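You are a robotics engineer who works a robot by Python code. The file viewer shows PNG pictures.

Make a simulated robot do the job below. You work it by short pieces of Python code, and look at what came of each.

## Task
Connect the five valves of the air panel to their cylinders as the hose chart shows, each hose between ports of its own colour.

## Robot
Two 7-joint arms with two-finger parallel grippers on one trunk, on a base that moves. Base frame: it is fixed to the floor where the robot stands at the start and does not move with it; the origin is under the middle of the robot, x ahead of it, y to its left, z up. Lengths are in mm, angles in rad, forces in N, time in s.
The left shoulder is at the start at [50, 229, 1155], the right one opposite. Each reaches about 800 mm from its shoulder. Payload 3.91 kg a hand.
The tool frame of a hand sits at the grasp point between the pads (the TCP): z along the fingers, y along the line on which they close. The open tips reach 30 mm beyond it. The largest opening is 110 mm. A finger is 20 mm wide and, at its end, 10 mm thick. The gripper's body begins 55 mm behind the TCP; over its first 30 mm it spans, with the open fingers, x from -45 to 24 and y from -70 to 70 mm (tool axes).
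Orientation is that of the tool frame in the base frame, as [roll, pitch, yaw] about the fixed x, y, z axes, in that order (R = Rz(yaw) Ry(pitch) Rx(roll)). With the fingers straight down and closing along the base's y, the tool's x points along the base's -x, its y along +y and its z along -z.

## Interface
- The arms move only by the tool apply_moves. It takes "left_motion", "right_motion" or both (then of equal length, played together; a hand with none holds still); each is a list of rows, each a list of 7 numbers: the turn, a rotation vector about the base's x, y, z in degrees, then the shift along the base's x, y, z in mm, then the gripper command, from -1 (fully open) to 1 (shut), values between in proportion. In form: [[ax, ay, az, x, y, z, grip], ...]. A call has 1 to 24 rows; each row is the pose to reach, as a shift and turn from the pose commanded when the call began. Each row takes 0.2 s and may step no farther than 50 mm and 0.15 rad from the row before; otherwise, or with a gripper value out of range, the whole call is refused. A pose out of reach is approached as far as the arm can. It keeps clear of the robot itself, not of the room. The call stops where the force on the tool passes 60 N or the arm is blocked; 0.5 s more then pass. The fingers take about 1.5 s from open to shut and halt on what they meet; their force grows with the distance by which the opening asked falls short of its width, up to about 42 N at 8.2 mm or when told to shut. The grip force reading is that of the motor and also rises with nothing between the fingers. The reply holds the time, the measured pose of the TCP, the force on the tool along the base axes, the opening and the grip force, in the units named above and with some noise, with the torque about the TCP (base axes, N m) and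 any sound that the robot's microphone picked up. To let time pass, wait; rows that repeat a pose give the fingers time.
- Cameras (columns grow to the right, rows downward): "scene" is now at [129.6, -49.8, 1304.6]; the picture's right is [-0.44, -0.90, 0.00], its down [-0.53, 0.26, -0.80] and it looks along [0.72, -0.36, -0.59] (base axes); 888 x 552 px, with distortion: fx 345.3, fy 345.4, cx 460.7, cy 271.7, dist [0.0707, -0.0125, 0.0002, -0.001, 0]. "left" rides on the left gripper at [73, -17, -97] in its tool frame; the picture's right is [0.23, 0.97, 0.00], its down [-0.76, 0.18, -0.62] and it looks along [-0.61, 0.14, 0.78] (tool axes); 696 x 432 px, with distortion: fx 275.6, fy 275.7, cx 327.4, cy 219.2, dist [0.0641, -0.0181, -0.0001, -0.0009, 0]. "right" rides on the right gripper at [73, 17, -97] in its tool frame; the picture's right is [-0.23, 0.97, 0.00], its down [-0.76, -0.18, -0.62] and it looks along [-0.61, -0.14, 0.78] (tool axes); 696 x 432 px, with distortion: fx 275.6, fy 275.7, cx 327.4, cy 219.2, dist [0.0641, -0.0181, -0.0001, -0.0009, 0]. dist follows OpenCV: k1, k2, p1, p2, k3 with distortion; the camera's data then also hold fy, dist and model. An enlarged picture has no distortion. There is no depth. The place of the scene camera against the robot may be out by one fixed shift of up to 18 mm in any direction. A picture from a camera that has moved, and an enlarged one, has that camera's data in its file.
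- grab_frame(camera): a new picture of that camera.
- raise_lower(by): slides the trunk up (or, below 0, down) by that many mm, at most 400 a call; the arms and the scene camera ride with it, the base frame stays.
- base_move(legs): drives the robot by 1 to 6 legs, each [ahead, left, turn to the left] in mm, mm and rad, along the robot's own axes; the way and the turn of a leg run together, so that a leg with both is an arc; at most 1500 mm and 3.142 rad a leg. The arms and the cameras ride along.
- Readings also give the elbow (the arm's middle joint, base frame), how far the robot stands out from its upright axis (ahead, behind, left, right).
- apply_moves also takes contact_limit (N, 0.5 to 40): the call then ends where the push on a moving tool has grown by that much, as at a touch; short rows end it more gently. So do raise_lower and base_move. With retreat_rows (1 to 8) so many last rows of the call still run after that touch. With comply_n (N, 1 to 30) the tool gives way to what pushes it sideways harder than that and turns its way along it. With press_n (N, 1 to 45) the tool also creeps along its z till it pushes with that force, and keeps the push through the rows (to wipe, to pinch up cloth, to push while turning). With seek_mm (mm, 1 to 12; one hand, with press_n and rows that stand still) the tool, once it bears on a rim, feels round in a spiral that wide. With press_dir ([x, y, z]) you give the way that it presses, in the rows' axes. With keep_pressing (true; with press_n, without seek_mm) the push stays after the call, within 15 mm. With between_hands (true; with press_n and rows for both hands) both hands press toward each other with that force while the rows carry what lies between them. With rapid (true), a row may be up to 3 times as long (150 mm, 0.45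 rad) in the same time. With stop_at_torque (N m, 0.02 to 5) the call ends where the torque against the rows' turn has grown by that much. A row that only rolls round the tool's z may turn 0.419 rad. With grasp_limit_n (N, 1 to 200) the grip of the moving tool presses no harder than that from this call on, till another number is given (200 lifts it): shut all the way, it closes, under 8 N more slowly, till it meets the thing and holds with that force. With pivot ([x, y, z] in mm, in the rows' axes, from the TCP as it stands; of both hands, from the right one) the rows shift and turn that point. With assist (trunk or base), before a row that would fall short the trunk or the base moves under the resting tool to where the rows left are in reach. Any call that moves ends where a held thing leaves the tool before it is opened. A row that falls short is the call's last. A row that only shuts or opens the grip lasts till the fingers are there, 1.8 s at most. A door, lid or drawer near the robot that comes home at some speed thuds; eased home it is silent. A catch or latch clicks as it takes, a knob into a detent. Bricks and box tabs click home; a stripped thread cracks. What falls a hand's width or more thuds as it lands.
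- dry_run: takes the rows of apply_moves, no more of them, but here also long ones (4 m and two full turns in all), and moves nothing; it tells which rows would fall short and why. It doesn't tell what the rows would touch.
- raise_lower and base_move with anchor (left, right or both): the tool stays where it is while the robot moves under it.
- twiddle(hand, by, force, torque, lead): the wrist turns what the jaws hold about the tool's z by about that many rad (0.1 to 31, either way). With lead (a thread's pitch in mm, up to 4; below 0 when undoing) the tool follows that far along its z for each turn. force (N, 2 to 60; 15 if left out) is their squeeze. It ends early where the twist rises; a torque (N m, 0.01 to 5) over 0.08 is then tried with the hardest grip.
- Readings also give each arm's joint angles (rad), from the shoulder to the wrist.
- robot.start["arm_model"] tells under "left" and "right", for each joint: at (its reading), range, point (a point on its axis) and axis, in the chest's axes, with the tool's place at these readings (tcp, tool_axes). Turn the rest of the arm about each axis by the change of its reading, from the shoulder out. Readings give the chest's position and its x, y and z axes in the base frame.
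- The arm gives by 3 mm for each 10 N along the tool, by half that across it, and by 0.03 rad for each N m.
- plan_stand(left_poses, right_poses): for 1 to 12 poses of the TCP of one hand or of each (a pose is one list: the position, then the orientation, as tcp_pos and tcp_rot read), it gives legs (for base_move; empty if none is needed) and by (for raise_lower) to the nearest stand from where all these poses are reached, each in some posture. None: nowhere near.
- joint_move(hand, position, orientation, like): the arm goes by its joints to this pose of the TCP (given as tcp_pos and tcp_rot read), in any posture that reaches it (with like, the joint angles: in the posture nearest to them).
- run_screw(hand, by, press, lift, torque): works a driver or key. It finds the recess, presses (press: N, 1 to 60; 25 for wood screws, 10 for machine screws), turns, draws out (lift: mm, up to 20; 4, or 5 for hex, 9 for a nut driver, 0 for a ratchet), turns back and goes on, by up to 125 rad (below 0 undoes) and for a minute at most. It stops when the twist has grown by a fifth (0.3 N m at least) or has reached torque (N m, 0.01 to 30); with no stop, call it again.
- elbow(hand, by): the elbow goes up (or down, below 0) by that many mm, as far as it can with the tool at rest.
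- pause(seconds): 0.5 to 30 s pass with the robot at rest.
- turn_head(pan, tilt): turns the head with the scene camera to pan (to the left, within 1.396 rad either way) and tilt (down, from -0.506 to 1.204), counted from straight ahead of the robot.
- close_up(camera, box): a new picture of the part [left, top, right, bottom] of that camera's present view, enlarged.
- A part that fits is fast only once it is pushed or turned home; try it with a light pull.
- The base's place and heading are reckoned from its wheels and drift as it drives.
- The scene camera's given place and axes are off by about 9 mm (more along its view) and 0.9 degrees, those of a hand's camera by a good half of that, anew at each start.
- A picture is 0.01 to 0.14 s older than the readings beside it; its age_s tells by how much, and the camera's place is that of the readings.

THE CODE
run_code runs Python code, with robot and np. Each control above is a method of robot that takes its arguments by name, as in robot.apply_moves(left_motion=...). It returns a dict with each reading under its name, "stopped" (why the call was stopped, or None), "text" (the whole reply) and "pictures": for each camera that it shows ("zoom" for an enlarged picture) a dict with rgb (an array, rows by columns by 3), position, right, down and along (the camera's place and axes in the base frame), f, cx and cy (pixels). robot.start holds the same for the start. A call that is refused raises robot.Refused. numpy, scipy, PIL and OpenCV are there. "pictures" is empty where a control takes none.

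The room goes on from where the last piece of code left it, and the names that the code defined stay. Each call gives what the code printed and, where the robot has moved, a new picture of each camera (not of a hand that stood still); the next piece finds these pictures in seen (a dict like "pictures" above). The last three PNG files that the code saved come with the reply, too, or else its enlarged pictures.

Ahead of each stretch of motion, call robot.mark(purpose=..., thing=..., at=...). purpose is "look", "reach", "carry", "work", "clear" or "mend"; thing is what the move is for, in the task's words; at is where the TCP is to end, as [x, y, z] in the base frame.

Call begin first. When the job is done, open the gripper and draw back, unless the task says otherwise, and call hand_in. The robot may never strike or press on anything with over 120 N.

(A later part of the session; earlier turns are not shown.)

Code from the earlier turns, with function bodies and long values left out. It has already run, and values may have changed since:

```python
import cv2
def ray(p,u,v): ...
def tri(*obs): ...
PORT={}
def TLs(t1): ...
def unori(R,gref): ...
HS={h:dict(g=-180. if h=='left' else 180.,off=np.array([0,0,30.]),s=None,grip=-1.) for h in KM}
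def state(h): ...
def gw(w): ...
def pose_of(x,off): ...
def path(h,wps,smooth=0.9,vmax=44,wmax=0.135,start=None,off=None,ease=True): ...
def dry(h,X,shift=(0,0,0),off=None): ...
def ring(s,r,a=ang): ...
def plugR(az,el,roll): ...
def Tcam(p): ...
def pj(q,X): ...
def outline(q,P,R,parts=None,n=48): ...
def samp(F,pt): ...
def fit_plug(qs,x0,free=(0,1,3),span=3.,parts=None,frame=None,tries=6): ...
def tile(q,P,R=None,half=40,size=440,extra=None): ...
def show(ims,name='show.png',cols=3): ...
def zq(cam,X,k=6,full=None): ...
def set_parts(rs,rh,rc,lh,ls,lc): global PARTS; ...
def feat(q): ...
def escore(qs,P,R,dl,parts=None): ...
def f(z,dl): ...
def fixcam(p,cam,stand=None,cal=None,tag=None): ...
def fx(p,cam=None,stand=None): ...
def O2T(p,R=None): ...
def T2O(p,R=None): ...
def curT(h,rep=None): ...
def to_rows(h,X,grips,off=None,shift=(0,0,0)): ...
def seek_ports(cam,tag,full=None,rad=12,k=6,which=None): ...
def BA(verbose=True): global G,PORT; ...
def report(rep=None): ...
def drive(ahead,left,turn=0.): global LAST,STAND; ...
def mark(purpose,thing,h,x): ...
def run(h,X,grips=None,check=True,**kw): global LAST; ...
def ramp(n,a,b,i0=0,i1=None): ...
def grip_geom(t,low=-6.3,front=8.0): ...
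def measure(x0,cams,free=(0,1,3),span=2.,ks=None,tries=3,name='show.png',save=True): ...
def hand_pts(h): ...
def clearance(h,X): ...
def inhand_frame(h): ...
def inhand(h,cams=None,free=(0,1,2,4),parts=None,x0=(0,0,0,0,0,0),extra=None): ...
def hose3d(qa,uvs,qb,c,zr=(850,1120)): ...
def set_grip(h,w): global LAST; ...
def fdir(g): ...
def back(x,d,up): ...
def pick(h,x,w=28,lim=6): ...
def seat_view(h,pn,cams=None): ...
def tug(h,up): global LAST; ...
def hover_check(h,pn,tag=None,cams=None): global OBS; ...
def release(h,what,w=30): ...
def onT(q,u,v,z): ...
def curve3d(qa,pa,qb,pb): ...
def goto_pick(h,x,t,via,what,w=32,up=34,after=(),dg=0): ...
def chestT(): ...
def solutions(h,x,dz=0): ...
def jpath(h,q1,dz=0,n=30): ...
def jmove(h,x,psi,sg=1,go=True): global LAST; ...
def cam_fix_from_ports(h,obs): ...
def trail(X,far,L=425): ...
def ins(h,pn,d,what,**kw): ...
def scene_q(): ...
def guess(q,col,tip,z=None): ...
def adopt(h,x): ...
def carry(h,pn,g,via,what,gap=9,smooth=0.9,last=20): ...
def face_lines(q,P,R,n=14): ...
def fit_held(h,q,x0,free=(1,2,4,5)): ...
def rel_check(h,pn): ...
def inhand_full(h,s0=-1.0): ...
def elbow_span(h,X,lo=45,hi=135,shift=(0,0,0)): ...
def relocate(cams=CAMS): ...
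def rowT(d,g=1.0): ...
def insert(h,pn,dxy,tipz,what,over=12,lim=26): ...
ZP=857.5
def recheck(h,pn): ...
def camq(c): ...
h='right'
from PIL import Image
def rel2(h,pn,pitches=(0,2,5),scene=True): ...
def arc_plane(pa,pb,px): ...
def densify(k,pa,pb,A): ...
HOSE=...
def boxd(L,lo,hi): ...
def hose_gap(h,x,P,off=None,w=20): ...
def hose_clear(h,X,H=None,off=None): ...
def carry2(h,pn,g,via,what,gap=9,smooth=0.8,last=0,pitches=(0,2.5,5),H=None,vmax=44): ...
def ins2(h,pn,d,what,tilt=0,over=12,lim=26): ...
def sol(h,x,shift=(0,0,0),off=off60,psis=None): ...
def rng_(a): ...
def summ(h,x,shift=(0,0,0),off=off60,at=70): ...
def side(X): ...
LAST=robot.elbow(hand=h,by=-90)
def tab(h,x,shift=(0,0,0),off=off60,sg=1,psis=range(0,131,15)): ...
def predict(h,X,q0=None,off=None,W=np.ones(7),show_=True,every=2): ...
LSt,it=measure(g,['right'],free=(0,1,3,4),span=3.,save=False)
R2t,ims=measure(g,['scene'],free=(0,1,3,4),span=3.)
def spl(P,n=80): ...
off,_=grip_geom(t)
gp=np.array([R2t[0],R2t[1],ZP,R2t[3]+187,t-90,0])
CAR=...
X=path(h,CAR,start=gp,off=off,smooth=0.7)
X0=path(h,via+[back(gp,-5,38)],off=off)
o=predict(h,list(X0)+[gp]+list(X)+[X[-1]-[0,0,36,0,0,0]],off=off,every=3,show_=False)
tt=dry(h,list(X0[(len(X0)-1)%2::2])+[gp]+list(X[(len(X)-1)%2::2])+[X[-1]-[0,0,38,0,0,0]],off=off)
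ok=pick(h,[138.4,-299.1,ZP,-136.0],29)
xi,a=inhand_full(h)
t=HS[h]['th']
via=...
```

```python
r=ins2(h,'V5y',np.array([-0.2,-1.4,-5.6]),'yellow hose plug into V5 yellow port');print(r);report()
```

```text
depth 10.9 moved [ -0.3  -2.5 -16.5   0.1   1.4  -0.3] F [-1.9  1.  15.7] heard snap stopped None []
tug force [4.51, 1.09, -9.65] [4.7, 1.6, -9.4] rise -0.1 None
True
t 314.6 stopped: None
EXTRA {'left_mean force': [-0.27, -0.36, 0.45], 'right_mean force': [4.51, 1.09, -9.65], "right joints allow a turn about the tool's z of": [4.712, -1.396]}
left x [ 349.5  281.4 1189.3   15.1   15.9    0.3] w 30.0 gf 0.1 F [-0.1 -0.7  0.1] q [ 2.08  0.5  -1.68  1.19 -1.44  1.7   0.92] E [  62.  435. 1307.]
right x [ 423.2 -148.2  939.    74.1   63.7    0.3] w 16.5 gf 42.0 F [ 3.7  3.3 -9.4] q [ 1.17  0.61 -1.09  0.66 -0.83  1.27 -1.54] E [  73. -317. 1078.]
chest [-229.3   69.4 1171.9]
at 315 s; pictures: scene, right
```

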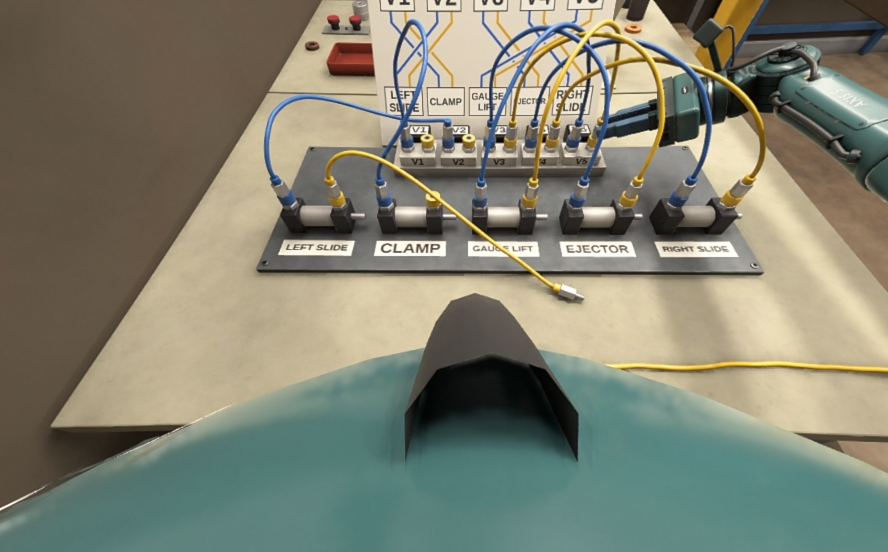

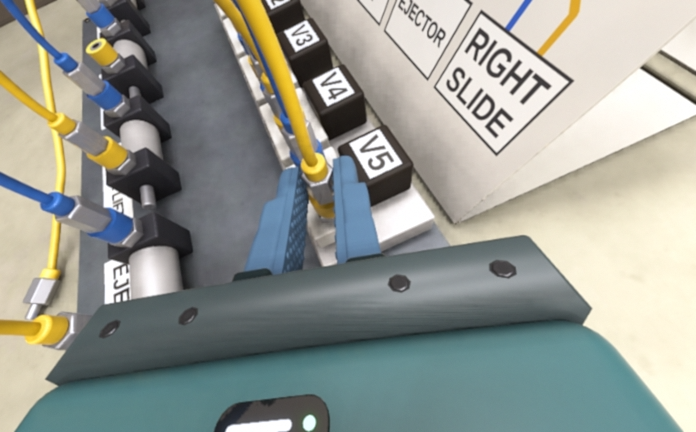

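```python
qs=scene_q();ql=camq('left');qr=camq('right')
x,ims=measure(LSt,['scene'],free=(0,1,3,4),span=3.,save=False);LSt=x
q=qs
a,b=PORT['LSy'],np.array([*LSt[:2],858]);n=np.cross(b-a,[0,0,1.]);n/=np.linalg.norm(n);P=[]
for u,v in [(329,170),(335,156),(355,152),(385,162),(420,184),(460,213),(500,244),(540,275)]:
    o,d=ray(q,u,v);P.append(o+d*((a-o)@n)/(d@n))
print(np.round(P).tolist())
H3=dict(HOSE);H3['own']=spl([PORT['LSy']+[0,0,30]]+P)
hL='left';t=55;off,_=grip_geom(t)
gp=np.array([LSt[0],LSt[1],ZP,LSt[3]+180+9,t-90,0])
viaL=[[235,150,1150,40,0],[165,-35,1010,70,-28]]
X0=path(hL,viaL+[back(gp,-5,36)],off=off);print(len(X0),{k:v for k,v in hose_clear(hL,list(X0)+[gp],H3,off).items() if v[0]<60})
CARL=[[152,-55,925,72,-28],[175,60,1010,25,15],[250,122,995,-8,50],[350,100,985,-12,t],[412,73,975,-15,t],[424,68.8,959,-15,t]]
X=path(hL,CARL,start=gp,off=off,smooth=0.7);print(len(X),{k:v for k,v in hose_clear(hL,X,HOSE,off).items() if v[0]<60})
o=predict(hL,list(X0)+[gp]+list(X)+[X[-1]-[0,0,36,0,0,0]],off=off,every=2)
print(dry(hL,list(X0[(len(X0)-1)%3::3])+[gp]+list(X[(len(X)-1)%2::2])+[X[-1]-[0,0,38,0,0,0]],off=off))
```

```text
plug [ 154.67  -73.04  858.3  -116.09    2.04    0.  ] 0.59
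[[278.0, 261.0, 973.0], [271.0, 243.0, 1000.0], [260.0, 211.0, 1015.0], [245.0, 173.0, 1012.0], [230.0, 131.0, 991.0], [211.0, 81.0, 959.0], [191.0, 26.0, 921.0], [170.0, -33.0, 879.0]]
14 {'3b': (51, 'body', 12), '5b': (33, 'body', 8), 'own': (-4, 'cam', 13)}
22 {'3b': (8, 'fing', 21), '3y': (42, 'fing', 21), '5b': (-3, 'body', 19), '1b': (-8, 'wrist', 21)}
[ 310  237 1176   24   10] [ 2.08  0.46 -1.67  1.28 -1.34  1.76  1.21] [  67.  422. 1310.] 100.0 0.25
[ 256  171 1154   36    2] [ 2.08  0.39 -1.67  1.39 -1.17  1.75  1.62] [  74.  403. 1312.] 103.0 0.26
[ 218  105 1115   47   -7] [ 2.    0.33 -1.65  1.46 -1.06  1.63  1.95] [  90.  384. 1294.] 103.0 0.38
[ 193   38 1065   58  -17] [ 1.9   0.27 -1.67  1.52 -1.02  1.39  2.21] [ 105.  368. 1268.] 103.0 0.61
[ 170  -23 1009   68  -26] [ 1.79  0.22 -1.73  1.6  -1.06  1.09  2.43] [ 117.  353. 1235.] 103.0 0.58
[159 -57 933  72 -33] [ 1.64  0.18 -1.82  1.6  -1.16  0.85  2.48] [ 125.  340. 1188.] 102.5 0.52
[156 -68 894  73 -35] [ 1.56  0.15 -1.87  1.57 -1.2   0.75  2.46] [ 126.  332. 1162.] 102.0 0.54
[154 -68 875  73 -33] [ 1.55  0.12 -1.91  1.55 -1.22  0.74  2.47] [ 127.  323. 1159.] 103.5 0.53
[155 -41 935  66 -23] [ 1.74  0.11 -1.87  1.59 -1.15  0.97  2.45] [ 124.  320. 1216.] 108.0 0.52
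[160 -14 955  55 -13] [ 1.82  0.08 -1.86  1.57 -1.14  1.15  2.31] [ 120.  310. 1243.] 111.0 0.48
[166  13 975  44  -3] [ 1.9   0.07 -1.86  1.61 -1.2   1.28  2.19] [ 113.  306. 1267.] 114.00000000000001 0.47
[171  40 995  33   7] [ 1.98  0.09 -1.87  1.71 -1.3   1.35  2.1 ] [ 104.  311. 1291.] 117.0 0.49
[ 182   64 1008   23   18] [ 2.05  0.13 -1.89  1.84 -1.45  1.35  2.02] [  95.  324. 1309.] 119.99999999999999 0.53
[ 204   84 1004   12   28] [ 2.09  0.17 -1.96  1.97 -1.68  1.3   1.98] [  89.  337. 1317.] 123.00000000000001 0.55
[ 227  103 1000    2   39] [ 2.11  0.23 -2.07  2.1  -1.98  1.21  2.  ] [  84.  358. 1320.] 126.0 0.41
[266 116 994  -8  50] [ 2.07  0.33 -2.19  2.14 -2.38  1.11  2.  ] [  85.  388. 1303.] 126.0 0.37
[349  98 984 -12  54] [ 1.96  0.29 -2.22  1.86 -2.5   0.91  1.89] [ 100.  376. 1276.] 126.0 0.34
[414  73 965 -15  55] [ 1.86  0.18 -2.23  1.54 -2.47  0.73  1.77] [ 116.  344. 1246.] 126.5 0.34
[424  69 923 -15  55] [ 1.74  0.15 -2.23  1.43 -2.56  0.7   1.8 ] [ 124.  334. 1212.] 125.00000000000001 0.3
every row is in reach
at 315 s; pictures: scene, 1078_zoom.png
```

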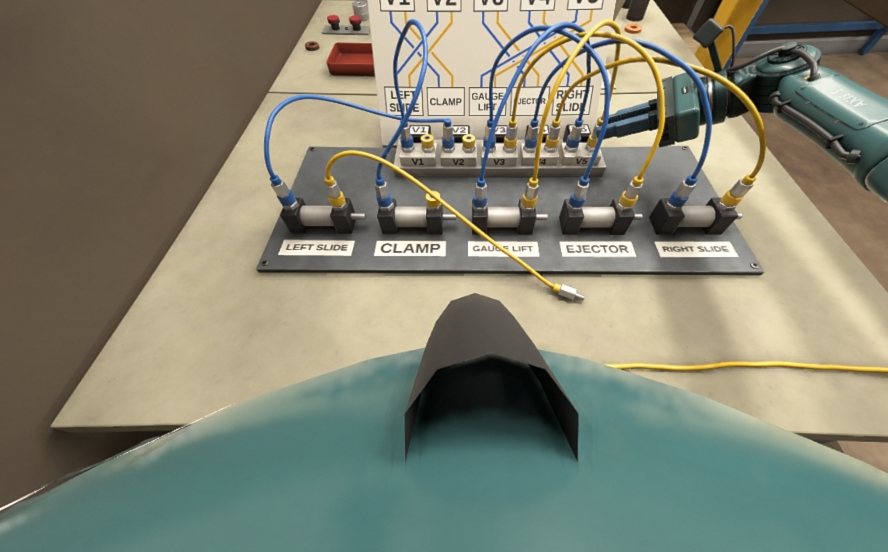

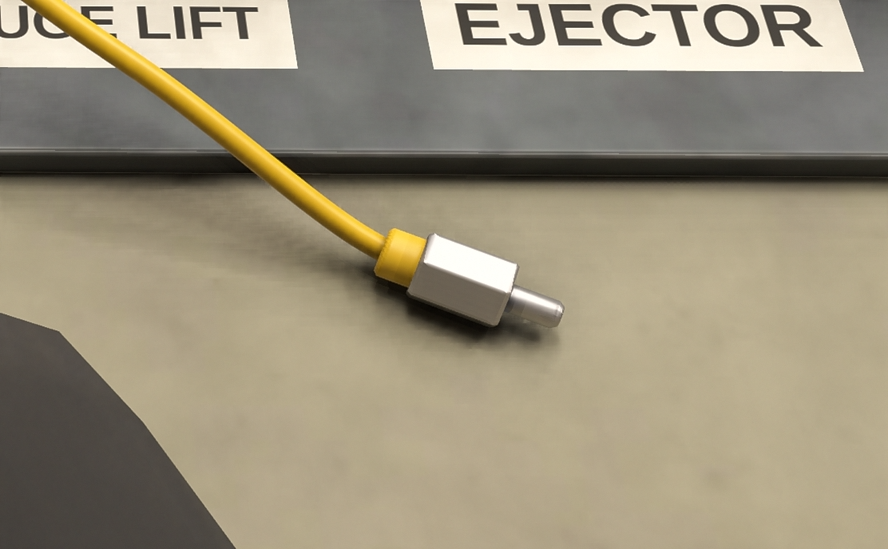

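```python
def resample(x0,X,n):
    Y=np.vstack([x0,X]);t=np.linspace(0,len(X),n+1)[1:];return np.stack([np.interp(t,np.arange(len(Y)),Y[:,j]) for j in range(6)],1)
def run2(XL,GL,XR,GR):
    global LAST
    n=max(len(XL),len(XR));XL=resample(state('left'),XL,n);XR=resample(state('right'),XR,n)
    GL=ramp(n,HS['left']['grip'],GL,3,8);GR=ramp(n,HS['right']['grip'],GR,4,9)
    for idx in np.array_split(np.arange(n),int(np.ceil(n/24))):
        kw=dict(left_motion=to_rows('left',XL[idx],GL[idx]),right_motion=to_rows('right',XR[idx],GR[idx]))
        t=robot.dry_run(**kw)['text']
        if 'every row' not in t: print('DRY',t);return False
        LAST=robot.apply_moves(**kw)
        for hh,X,G in (('left',XL,GL),('right',XR,GR)): HS[hh]['g']=X[idx[-1]][3];HS[hh]['grip']=float(G[idx[-1]])
        if LAST['stopped']: print('STOPPED',LAST['stopped']);return False
    return True
t=58;off,_=grip_geom(t)
gp=np.array([LSt[0],LSt[1],ZP,LSt[3]+180+12,t-90,0])
viaL=[[230,150,1150,42,0],[160,-38,1010,74,-27]]
X0=path(hL,viaL+[back(gp,-5,36)],off=off);print(len(X0),{k:v for k,v in hose_clear(hL,list(X0)+[gp],H3,off).items() if v[0]<60})
CARL=[[152,-58,930,74,-22],[165,0,1005,60,8],[200,90,1015,15,35],[260,122,998,-8,t-3],[350,100,987,-12,t],[412,73,975,-14,t]]
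X=path(hL,CARL+[[424,68.8,959,-14,t]],start=gp,off=off,smooth=0.7);print(len(X),{k:v for k,v in hose_clear(hL,X,HOSE,off).items() if v[0]<60})
o=predict(hL,list(X0)+[gp]+list(X)+[X[-1]-[0,0,36,0,0,0]],off=off,every=40)
s0=state('right');viaR=[back(s0,38,24),[418,-275,1010,72,58],[365,-385,1090,58,35],[150,-340,1080,5,5]]
XR=path('right',viaR);print(len(XR),clearance('right',XR),{k:v for k,v in hose_clear('right',XR).items() if v[0]<60});o2=predict('right',XR,every=4)
if o[-1][4]>0.1:
    release('right','yellow hose plug in V5 yellow port',25)
    HS[hL]['off'],HS[hL]['s']=grip_geom(t);HS[hL]['th']=t
    X0=path(hL,viaL+[back(gp,-5,36)]);XR=path('right',viaR)
    mark('reach','yellow hose tail plug',hL,gp)
    ok=run2(X0,gw(32),XR,gw(28));print(ok);report()
    x,ims=measure(LSt*[1,1,1,1,0,1],['left'],free=(0,1,3),span=5.,save=False);LSth=x
    ims+=[cv2.resize(a,(400,400)) for a in seat_view('right','V5y',['scene'])];show(ims)
```

```text
14 {'3b': (52, 'body', 12), '5b': (39, 'body', 8), 'own': (2, 'cam', 14)}
22 {'3b': (8, 'fing', 21), '3y': (42, 'fing', 21), '5b': (-3, 'body', 19), '1b': (-6, 'cam', 20)}
[424  69 923 -14  58] [ 1.8   0.08 -2.36  1.45 -2.66  0.7   2.03] [ 123.  315. 1228.] 133.5 0.2
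17 {'wall': 697.0, 'rail': 60.0, 'table': 97.0, 'chart': 27.0, 'ports': 16.0} {'4b': (37, 'body', 0), '4y': (13, 'body', 1), '5b': (40, 'fing', 0)}
[ 420 -164  949   74   63] [ 1.19  0.64 -1.09  0.66 -0.84  1.3  -1.53] [  70. -326. 1083.] 71.0 0.63
[ 403 -303 1031   68   52] [ 1.44  0.8  -1.18  0.55 -0.98  1.52 -1.43] [  55. -365. 1150.] 72.0 0.48
[ 329 -376 1088   49   30] [ 1.65  1.14 -1.32  1.12 -1.29  1.53 -0.83] [ -27. -431. 1188.] 75.0 0.48
[ 227 -356 1084   24   16] [ 1.66  1.38 -1.28  1.7  -1.48  1.66 -0.06] [ -95. -458. 1184.] 76.0 0.34
[ 150 -340 1080    5    5] [ 1.64  1.45 -1.22  1.93 -1.45  1.87  0.42] [-117. -464. 1182.] 76.0 0.14
True
t 320.1 stopped: None
EXTRA {"left joints allow a turn about the tool's z of": [5.585, -1.571], "right joints allow a turn about the tool's z of": [2.443, -3.316]}
left x [157.3 -69.6 894.   75.8 -32.   -0.1] w 31.5 gf 0.0 F [-0.9 -0.7 -0.1] q [ 1.55  0.14 -1.84  1.58 -1.31  0.79  2.61] E [ 129.  326. 1162.]
right x [ 149.7 -343.2 1084.8    4.8    5.4    0.1] w 27.9 gf 0.0 F [ 0.3  0.6 -0.3] q [ 1.71  1.46 -1.29  1.92 -1.44  1.87  0.41] E [-121. -464. 1183.]
chest [-229.    70.9 1171.6]
plug [ 153.34  -71.96  858.3  -115.21    0.      0.  ] 0.485
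at 320 s; pictures: scene, right, left, show.png
```

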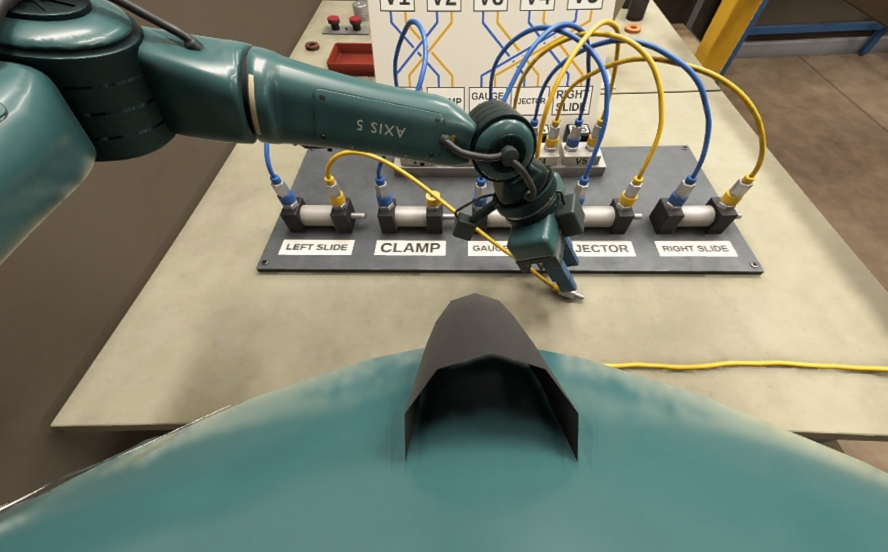

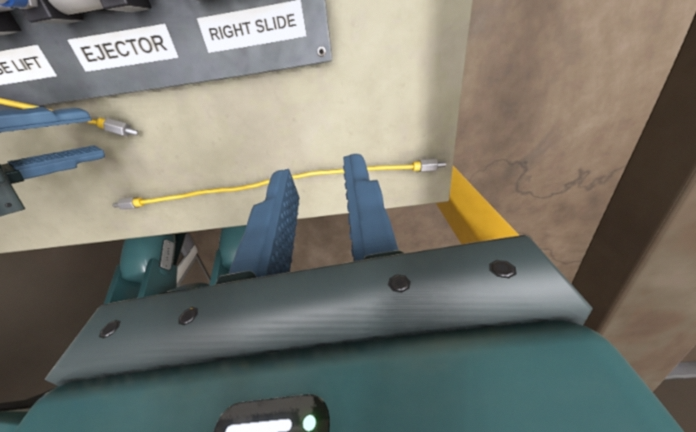

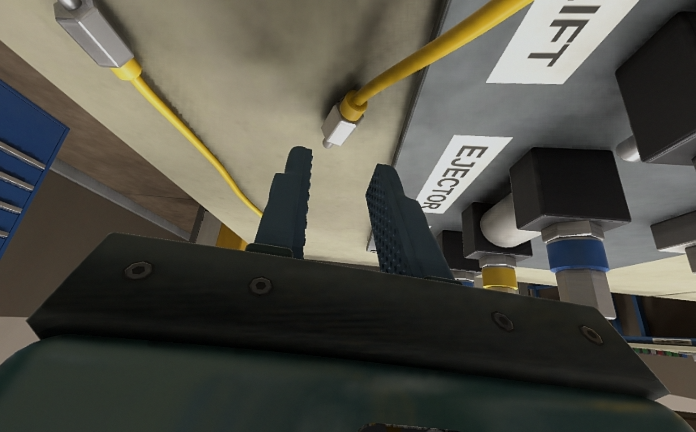

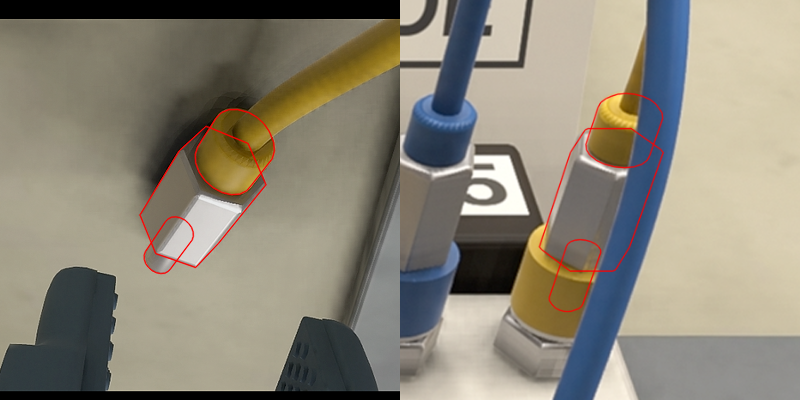

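```python
h='left'
ok=pick(h,[153.6,-72.2,ZP,-104.8],30);print(ok)
xi,a=inhand_full(h);show([a])
```

```text
at pick [-0.4  1.4  0.2  0.1  0.  -0.1] None
width 17.0
True
in hand [-1.  -1.   0.8  0.  -1.2 -0.9] 0.788
at 323 s; pictures: scene, left, show.png
```

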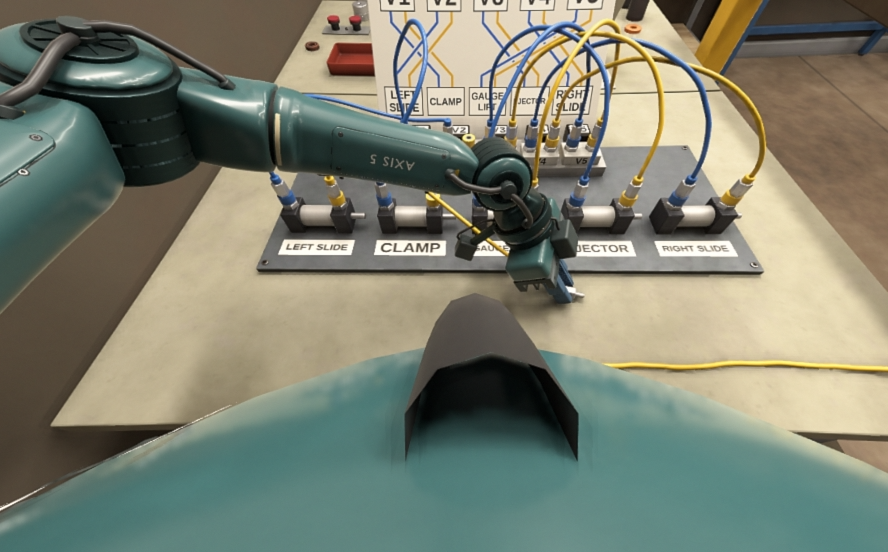

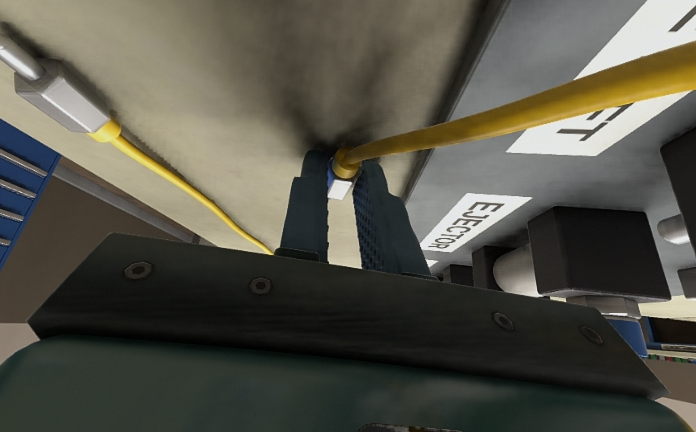

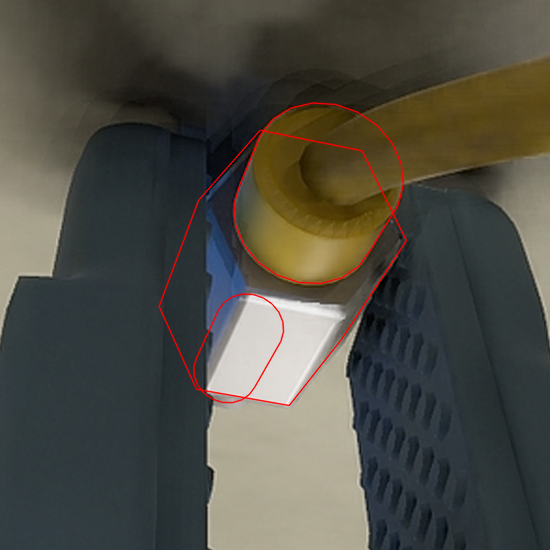

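```python
adopt(h,xi*[1,0.5,0.6,0,0,1]);t=HS[h]['th']
X=path(h,[[152,-58,930,74,-22],[165,0,1005,60,8],[200,90,1018,15,35],[262,122,1002,-8,t-3]],smooth=0.7)
Xa=path(h,CARL+[[424,68.8,959,-14,t]],smooth=0.7);o=predict(h,list(Xa)+[Xa[-1]-[0,0,36,0,0,0]],every=40)
mark('carry','yellow hose plug to V2 yellow port',h,np.array([424,68.8,938,-14,t,0]))
ok=run(h,X);report()
```

```text
[424  69 923 -14  58] [ 1.78  0.09 -2.33  1.44 -2.66  0.71  2.  ] [ 124.  319. 1222.] 131.5 0.21
t 327.3 stopped: None
EXTRA {"left joints allow a turn about the tool's z of": [5.585, -1.745]}
left x [ 261.4  121.3 1001.3   -7.9   55.     0.2] w 17.0 gf 41.6 F [-0.3 -0.2  0.5] q [ 2.12  0.29 -2.27  2.2  -2.49  1.14  2.15] E [  80.  377. 1316.]
right x [ 149.4 -341.8 1085.4    4.9    5.4    0.1] w 27.9 gf 0.0 F [-0.1  0.4 -0.1] q [ 1.71  1.46 -1.29  1.92 -1.44  1.87  0.41] E [-121. -463. 1190.]
chest [-230.1   69.6 1174. ]
at 327 s; pictures: scene, left
```

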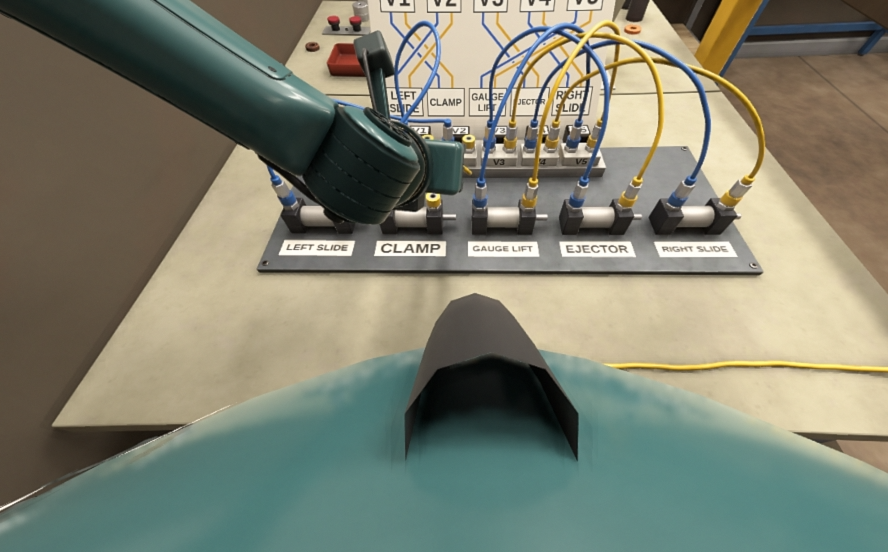

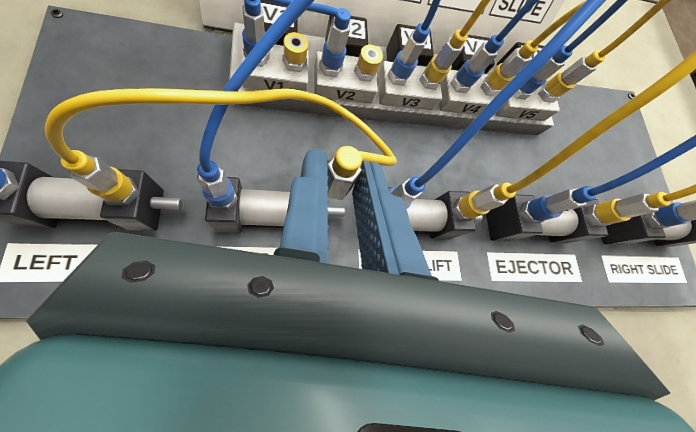

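```python
p=robot.close_up(camera='left',box=[270,70,430,200])['pictures']['zoom'];Image.fromarray(p['rgb']).save('a.png')
p=robot.close_up(camera='left',box=[290,0,400,70])['pictures']['zoom'];Image.fromarray(p['rgb']).save('b.png')
p=robot.close_up(camera='scene',box=[400,100,520,190])['pictures']['zoom'];Image.fromarray(p['rgb']).save('c.png')
```

```text
at 327 s; pictures: a.png, b.png, c.png
```

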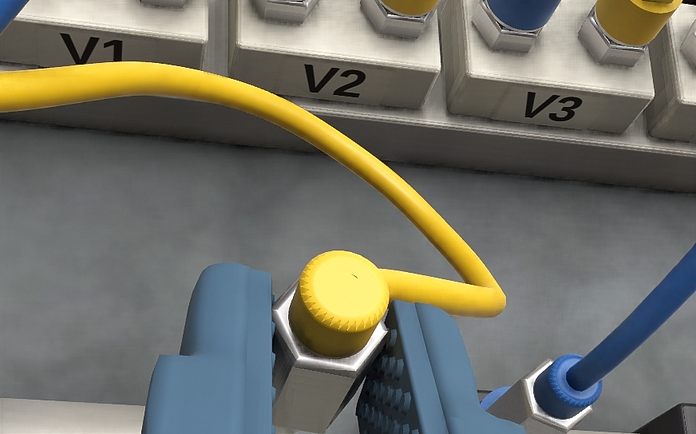

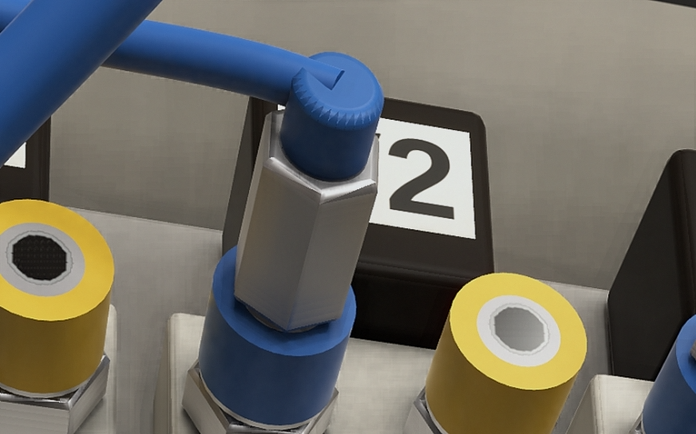

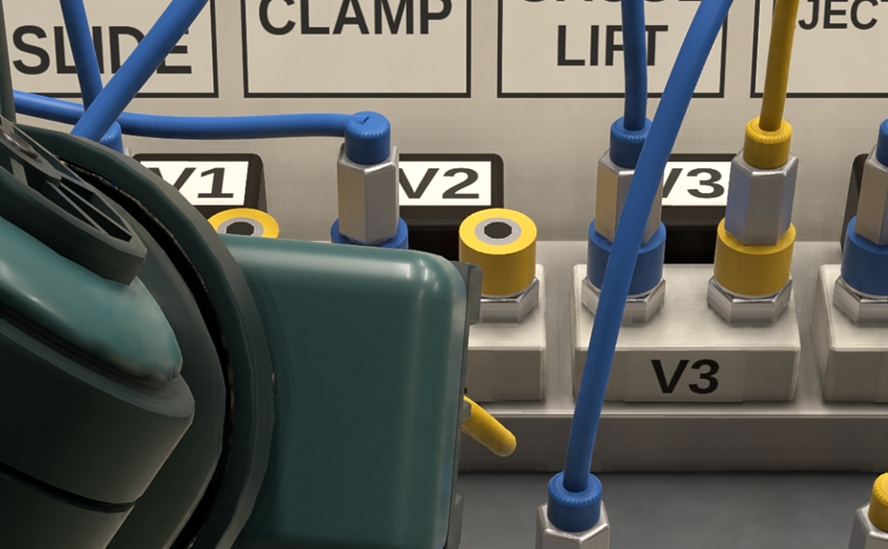

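```python
qs=scene_q();ql=camq('left')
print(ql['position'].round(),tri((qs,469,172),(ql,395,160)))
print(tri((qs,463,166),(ql,385,157)))
for z in (960,940,920,900):
    print(z,[onT(ql,*p,z)[:2].round().tolist() for p in [(380,135),(345,107),(300,95),(260,96),(200,97),(120,96),(65,108)]])
print(onT(ql,223,97,1000).round(),onT(ql,223,97,980).round(),HOSE['1b'][-25::4].round().tolist())
```

```text
[ 200.  151. 1130.] (array([295.4,  68.6, 958.3]), [0.3, 0.3])
(array([292.8,  78.8, 968.8]), [1.8, 1.8])
960 [[314.0, 79.0], [335.0, 105.0], [340.0, 139.0], [335.0, 166.0], [328.0, 204.0], [322.0, 249.0], [309.0, 275.0]]
940 [[327.0, 71.0], [350.0, 100.0], [357.0, 137.0], [351.0, 168.0], [343.0, 211.0], [336.0, 261.0], [322.0, 290.0]]
920 [[341.0, 63.0], [366.0, 95.0], [373.0, 136.0], [367.0, 170.0], [359.0, 217.0], [350.0, 272.0], [335.0, 304.0]]
900 [[354.0, 54.0], [382.0, 90.0], [390.0, 134.0], [383.0, 172.0], [374.0, 223.0], [365.0, 284.0], [348.0, 319.0]]
[ 300.  181. 1000.] [315. 186. 980.] [[297.0, 154.0, 1044.0], [292.0, 166.0, 1029.0], [287.0, 178.0, 1012.0], [283.0, 188.0, 995.0], [281.0, 194.0, 977.0], [280.0, 197.0, 957.0], [280.0, 197.0, 936.0]]
at 327 s; pictures: none, as the robot has not moved
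```

```python
X=path(h,[[345,103,1003,-11,t],[400,76,1000,-14,t]],smooth=0.7,vmax=28);print(len(X),{k:v for k,v in hose_clear(h,X).items() if v[0]<40})
ok=run(h,X);report()
```

```text
7 {'3b': (28, 'fing', 6), '5b': (-3, 'body', 4), '1b': (-3, 'body', 4)}
t 329.1 stopped: None
EXTRA {"left joints allow a turn about the tool's z of": [5.236, -2.094]}
left x [399.7  78.1 998.8 -14.   57.7  -0.3] w 17.0 gf 42.3 F [ 0.   0.2 -0.1] q [ 1.91  0.23 -2.19  1.65 -2.5   0.81  1.81] E [ 108.  359. 1263.]
right x [ 149.3 -342.  1085.2    4.9    5.4    0.1] w 27.9 gf 0.0 F [-0.2 -0.4  0.8] q [ 1.71  1.46 -1.29  1.92 -1.44  1.87  0.41] E [-122. -465. 1185.]
chest [-230.2   69.6 1173.6]
at 329 s; pictures: scene, left
```

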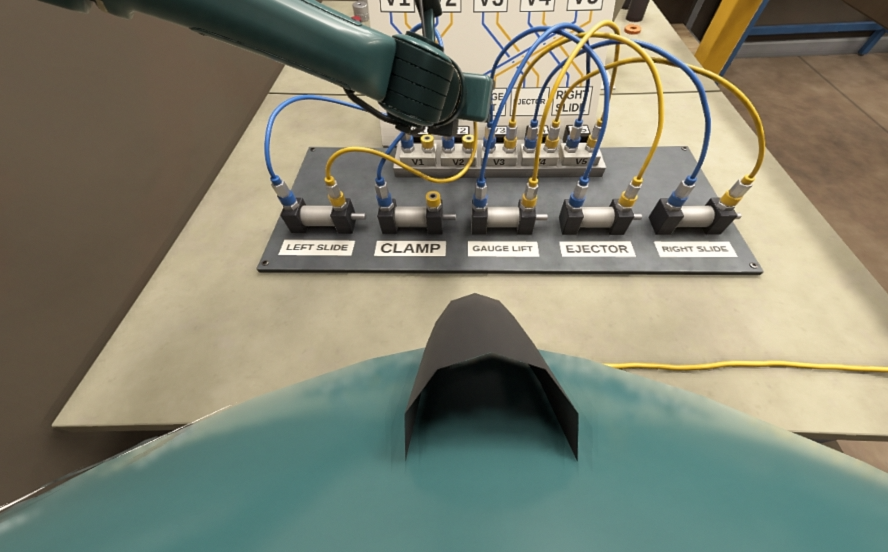

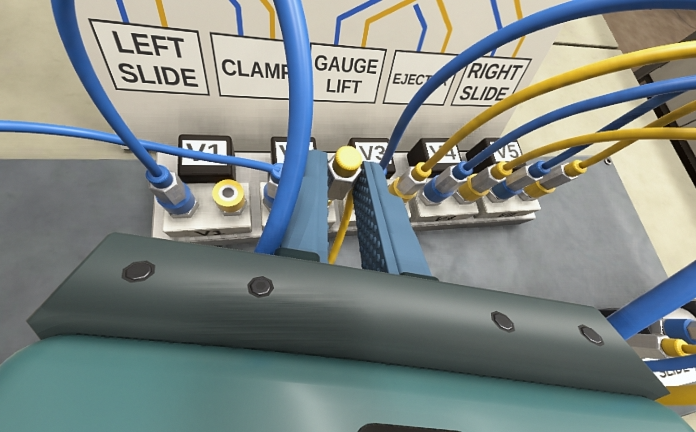

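```python
M1=[[345,105,1003,-11,t],[250,112,1005,-8,54],[180,30,1000,32,18],[148,-68,965,64,-16]]
X1=path(h,M1,smooth=0.7,vmax=40)
M2=[[152,-66,968,48,16],[160,-45,972,5,33],[185,12,982,-26,50],[238,70,995,-20,t],[300,92,995,-14,t],[400,76,988,-14,t],[424,68.8,959,-14,t]]
X2=path(h,M2,start=X1[-1],smooth=0.7)
print(len(X1),len(X2),{k:v for k,v in hose_clear(h,list(X1)+list(X2)).items() if v[0]<40})
o=predict(h,list(X1)+list(X2)+[X2[-1]-[0,0,36,0,0,0]],every=3)
print(dry(h,list(X1[(len(X1)-1)%2::2])+list(X2[(len(X2)-1)%2::2])+[X2[-1]-[0,0,38,0,0,0]]))
```

```text
19 23 {'3b': (7, 'fing', 41), '5b': (-3, 'body', 0), '1b': (-4, 'cam', 40)}
[ 384   85 1000  -13   58] [ 1.92  0.26 -2.19  1.72 -2.53  0.86  1.84] [ 105.  368. 1267.] 124.49999999999999 0.33
[ 276  109 1004   -8   55] [ 2.03  0.32 -2.18  2.13 -2.48  1.16  2.03] [  89.  386. 1295.] 124.49999999999999 0.38
[ 224   81 1003    7   41] [ 2.04  0.15 -1.99  2.03 -1.97  1.35  2.07] [  96.  332. 1305.] 122.50000000000001 0.48
[ 195   48 1001   23   26] [ 1.98  0.04 -1.87  1.8  -1.62  1.45  2.12] [ 104.  295. 1292.] 118.00000000000001 0.44
[173   9 992  39  11] [ 1.89 -0.02 -1.79  1.59 -1.4   1.46  2.24] [ 112.  276. 1267.] 112.0 0.38
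[158 -37 976  54  -5] [ 1.75 -0.03 -1.71  1.48 -1.31  1.38  2.4 ] [ 122.  274. 1227.] 103.0 0.37
[148 -68 965  64 -16] [ 1.68 -0.01 -1.69  1.49 -1.3   1.23  2.55] [ 125.  281. 1204.] 99.0 0.39
[150 -67 967  56   0] [ 1.77 -0.18 -1.75  1.38 -1.34  1.41  2.49] [ 113.  228. 1230.] 106.5 0.22
[153 -63 968  43  18] [ 1.86 -0.34 -1.83  1.36 -1.44  1.52  2.38] [  94.  182. 1251.] 115.49999999999999 0.06
[157 -53 970  22  26] [ 1.93 -0.31 -1.86  1.55 -1.59  1.45  2.2 ] [  92.  192. 1270.] 119.99999999999999 0.1
[163 -37 973   1  35] [ 2.   -0.21 -1.93  1.82 -1.83  1.32  2.1 ] [  93.  220. 1292.] 124.49999999999999 0.19
[180  -1 980 -19  46] [ 2.06 -0.01 -2.06  2.12 -2.25  1.15  2.09] [  95.  282. 1310.] 128.5 0.39
[264  77 994 -18  58] [ 2.04  0.26 -2.25  2.15 -2.65  1.08  2.11] [  93.  367. 1299.] 128.5 0.21
[390  77 982 -14  58] [ 1.95  0.18 -2.3   1.67 -2.57  0.79  1.97] [ 107.  343. 1274.] 131.5 0.27
[424  69 923 -14  58] [ 1.76  0.1  -2.31  1.44 -2.66  0.72  1.98] [ 123.  321. 1219.] 130.0 0.2
every row is in reach
at 329 s; pictures: scene
```

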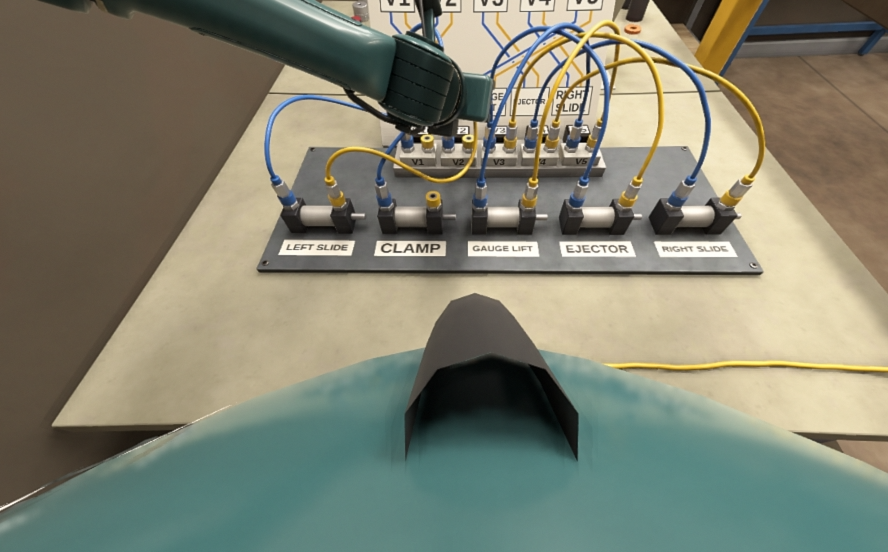

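```python
M1=[[345,105,1003,-11,t],[250,112,1012,-8,54],[180,30,1020,32,18],[148,-72,975,64,-18]]
X1=path(h,M1,smooth=0.7,vmax=40)
mark('mend','yellow hose folded at its plug',h,X1[-1])
ok=run(h,X1);report();print({k:v for k,v in LAST.items() if 'heard' in k})
p=robot.close_up(camera='left',box=[270,70,430,200])['pictures']['zoom'];Image.fromarray(p['rgb']).save('a.png')
```

```text
t 333.4 stopped: None
EXTRA {"left joints allow a turn about the tool's z of": [5.585, -0.524]}
left x [148.4 -73.3 974.9  63.8 -18.   -0.2] w 17.0 gf 42.2 F [ 1.   0.2 -0.5] q [ 1.68 -0.01 -1.66  1.48 -1.28  1.23  2.53] E [ 124.  283. 1205.]
right x [ 149.2 -342.  1085.1    4.9    5.3    0.1] w 27.9 gf 0.0 F [-0.1  0.2 -0.1] q [ 1.71  1.46 -1.29  1.92 -1.44  1.87  0.41] E [-122. -465. 1185.]
chest [-229.6   71.3 1172.4]
{}
at 333 s; pictures: scene, left, a.png
```

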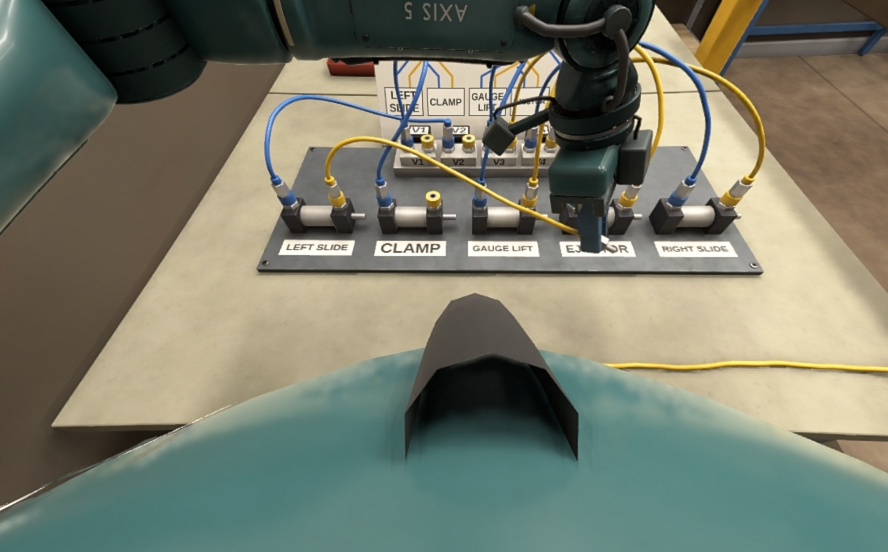

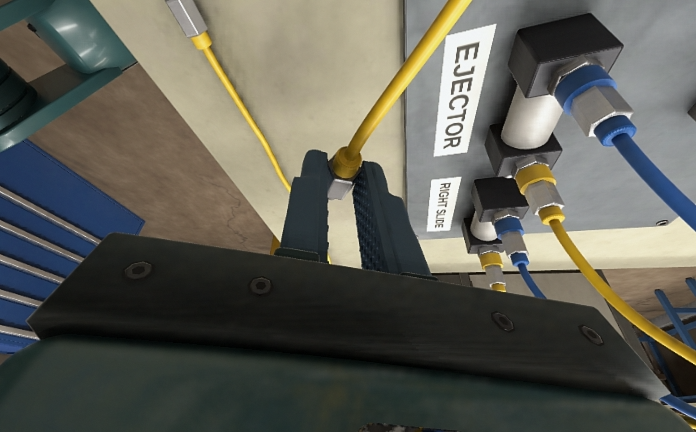

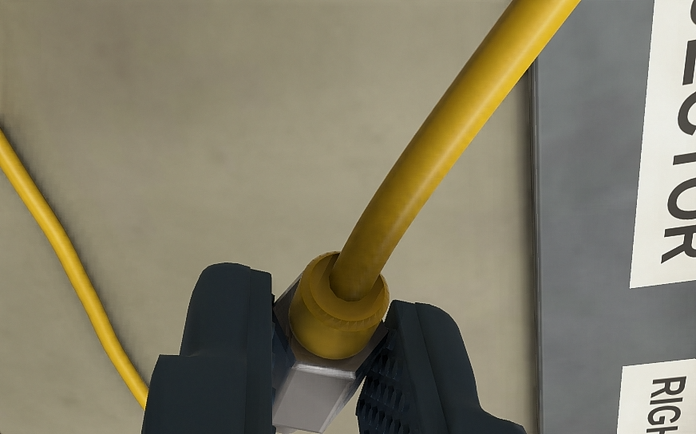

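```python
X=path(h,[[150,-68,970,52,16],[158,-50,970,8,35],[185,5,980,-20,50]],smooth=0.7,vmax=36)
o=predict(h,X,every=4)
mark('carry','yellow hose plug to V2 yellow port',h,np.array([424,68.8,938,-14,t,0]))
if min(a[4] for a in o)>0.02: ok=run(h,X);report()
p=robot.close_up(camera='left',box=[270,70,430,200])['pictures']['zoom'];Image.fromarray(p['rgb']).save('a.png')
```

```text
[149 -73 974  63 -15] [ 1.7  -0.04 -1.67  1.46 -1.28  1.26  2.53] [ 124.  273. 1210.] 99.5 0.36
[150 -68 971  52  13] [ 1.82 -0.32 -1.78  1.31 -1.39  1.53  2.49] [  98.  188. 1240.] 111.5 0.08
[155 -58 970  27  27] [ 1.91 -0.35 -1.85  1.5  -1.58  1.51  2.26] [  89.  181. 1262.] 119.0 0.05
[166 -34 973   0  39] [ 2.   -0.22 -1.94  1.86 -1.92  1.35  2.15] [  93.  220. 1290.] 125.00000000000001 0.19
[185   5 980 -20  50] [ 2.04  0.   -2.09  2.16 -2.38  1.18  2.13] [  98.  289. 1304.] 128.5 0.35
t 337.2 stopped: None
EXTRA {"left joints allow a turn about the tool's z of": [1.396, -1.745]}
left x [184.2   5.4 981.6 -20.   50.3  -0.1] w 17.0 gf 41.7 F [ 0.2 -0.9 -0.7] q [ 2.11 -0.04 -2.14  2.16 -2.36  1.13  2.2 ] E [  87.  277. 1323.]
right x [ 149.  -342.1 1085.1    4.9    5.3    0.1] w 27.9 gf 0.0 F [-0.4  0.4  0.4] q [ 1.71  1.46 -1.29  1.92 -1.44  1.87  0.41] E [-122. -465. 1185.]
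chest [-229.9   71.3 1172.8]
at 337 s; pictures: scene, left, a.png
```

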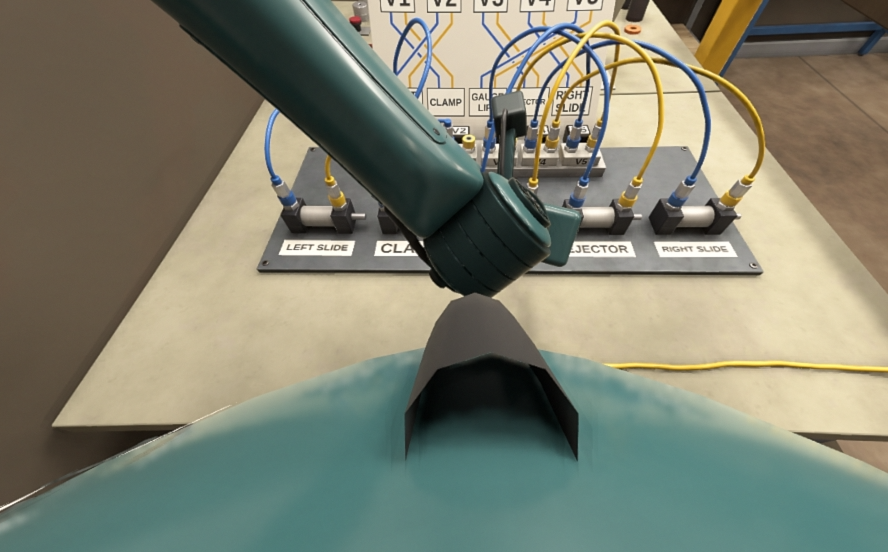

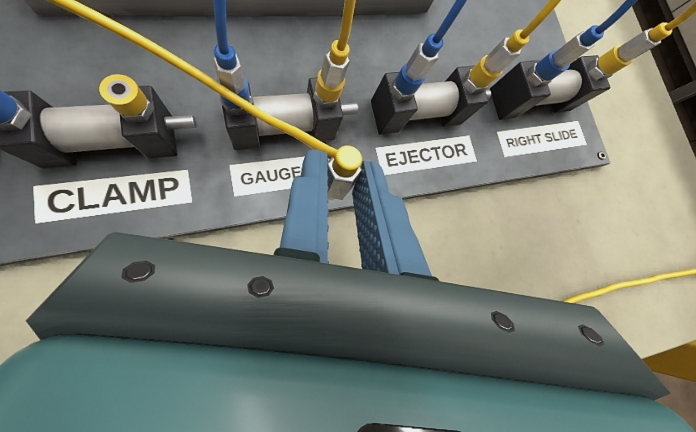

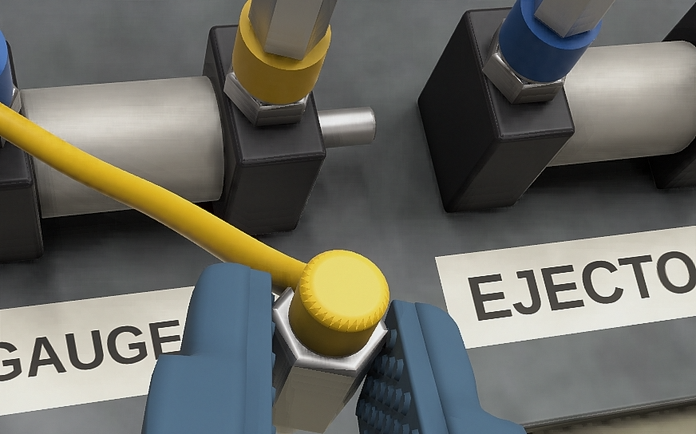

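```python
pr=robot.grab_frame(camera='right')['pictures']['right'];Image.fromarray(pr['rgb']).save('a.png')
p=robot.close_up(camera='scene',box=[250,80,550,270])['pictures']['zoom'];Image.fromarray(p['rgb']).save('b.png')
import os,glob
print(sorted(glob.glob('*.png'))[-20:],os.getcwd())
```

```text
['a.png', 'b.png', 'c.png', 'fing_left.png', 'fing_right.png', 'l.png', 'p0.png', 'p1.png', 'p2.png', 'r.png', 'show.png', 'z.png'] /workdir/runs/start0
at 337 s; pictures: a.png, b.png
```

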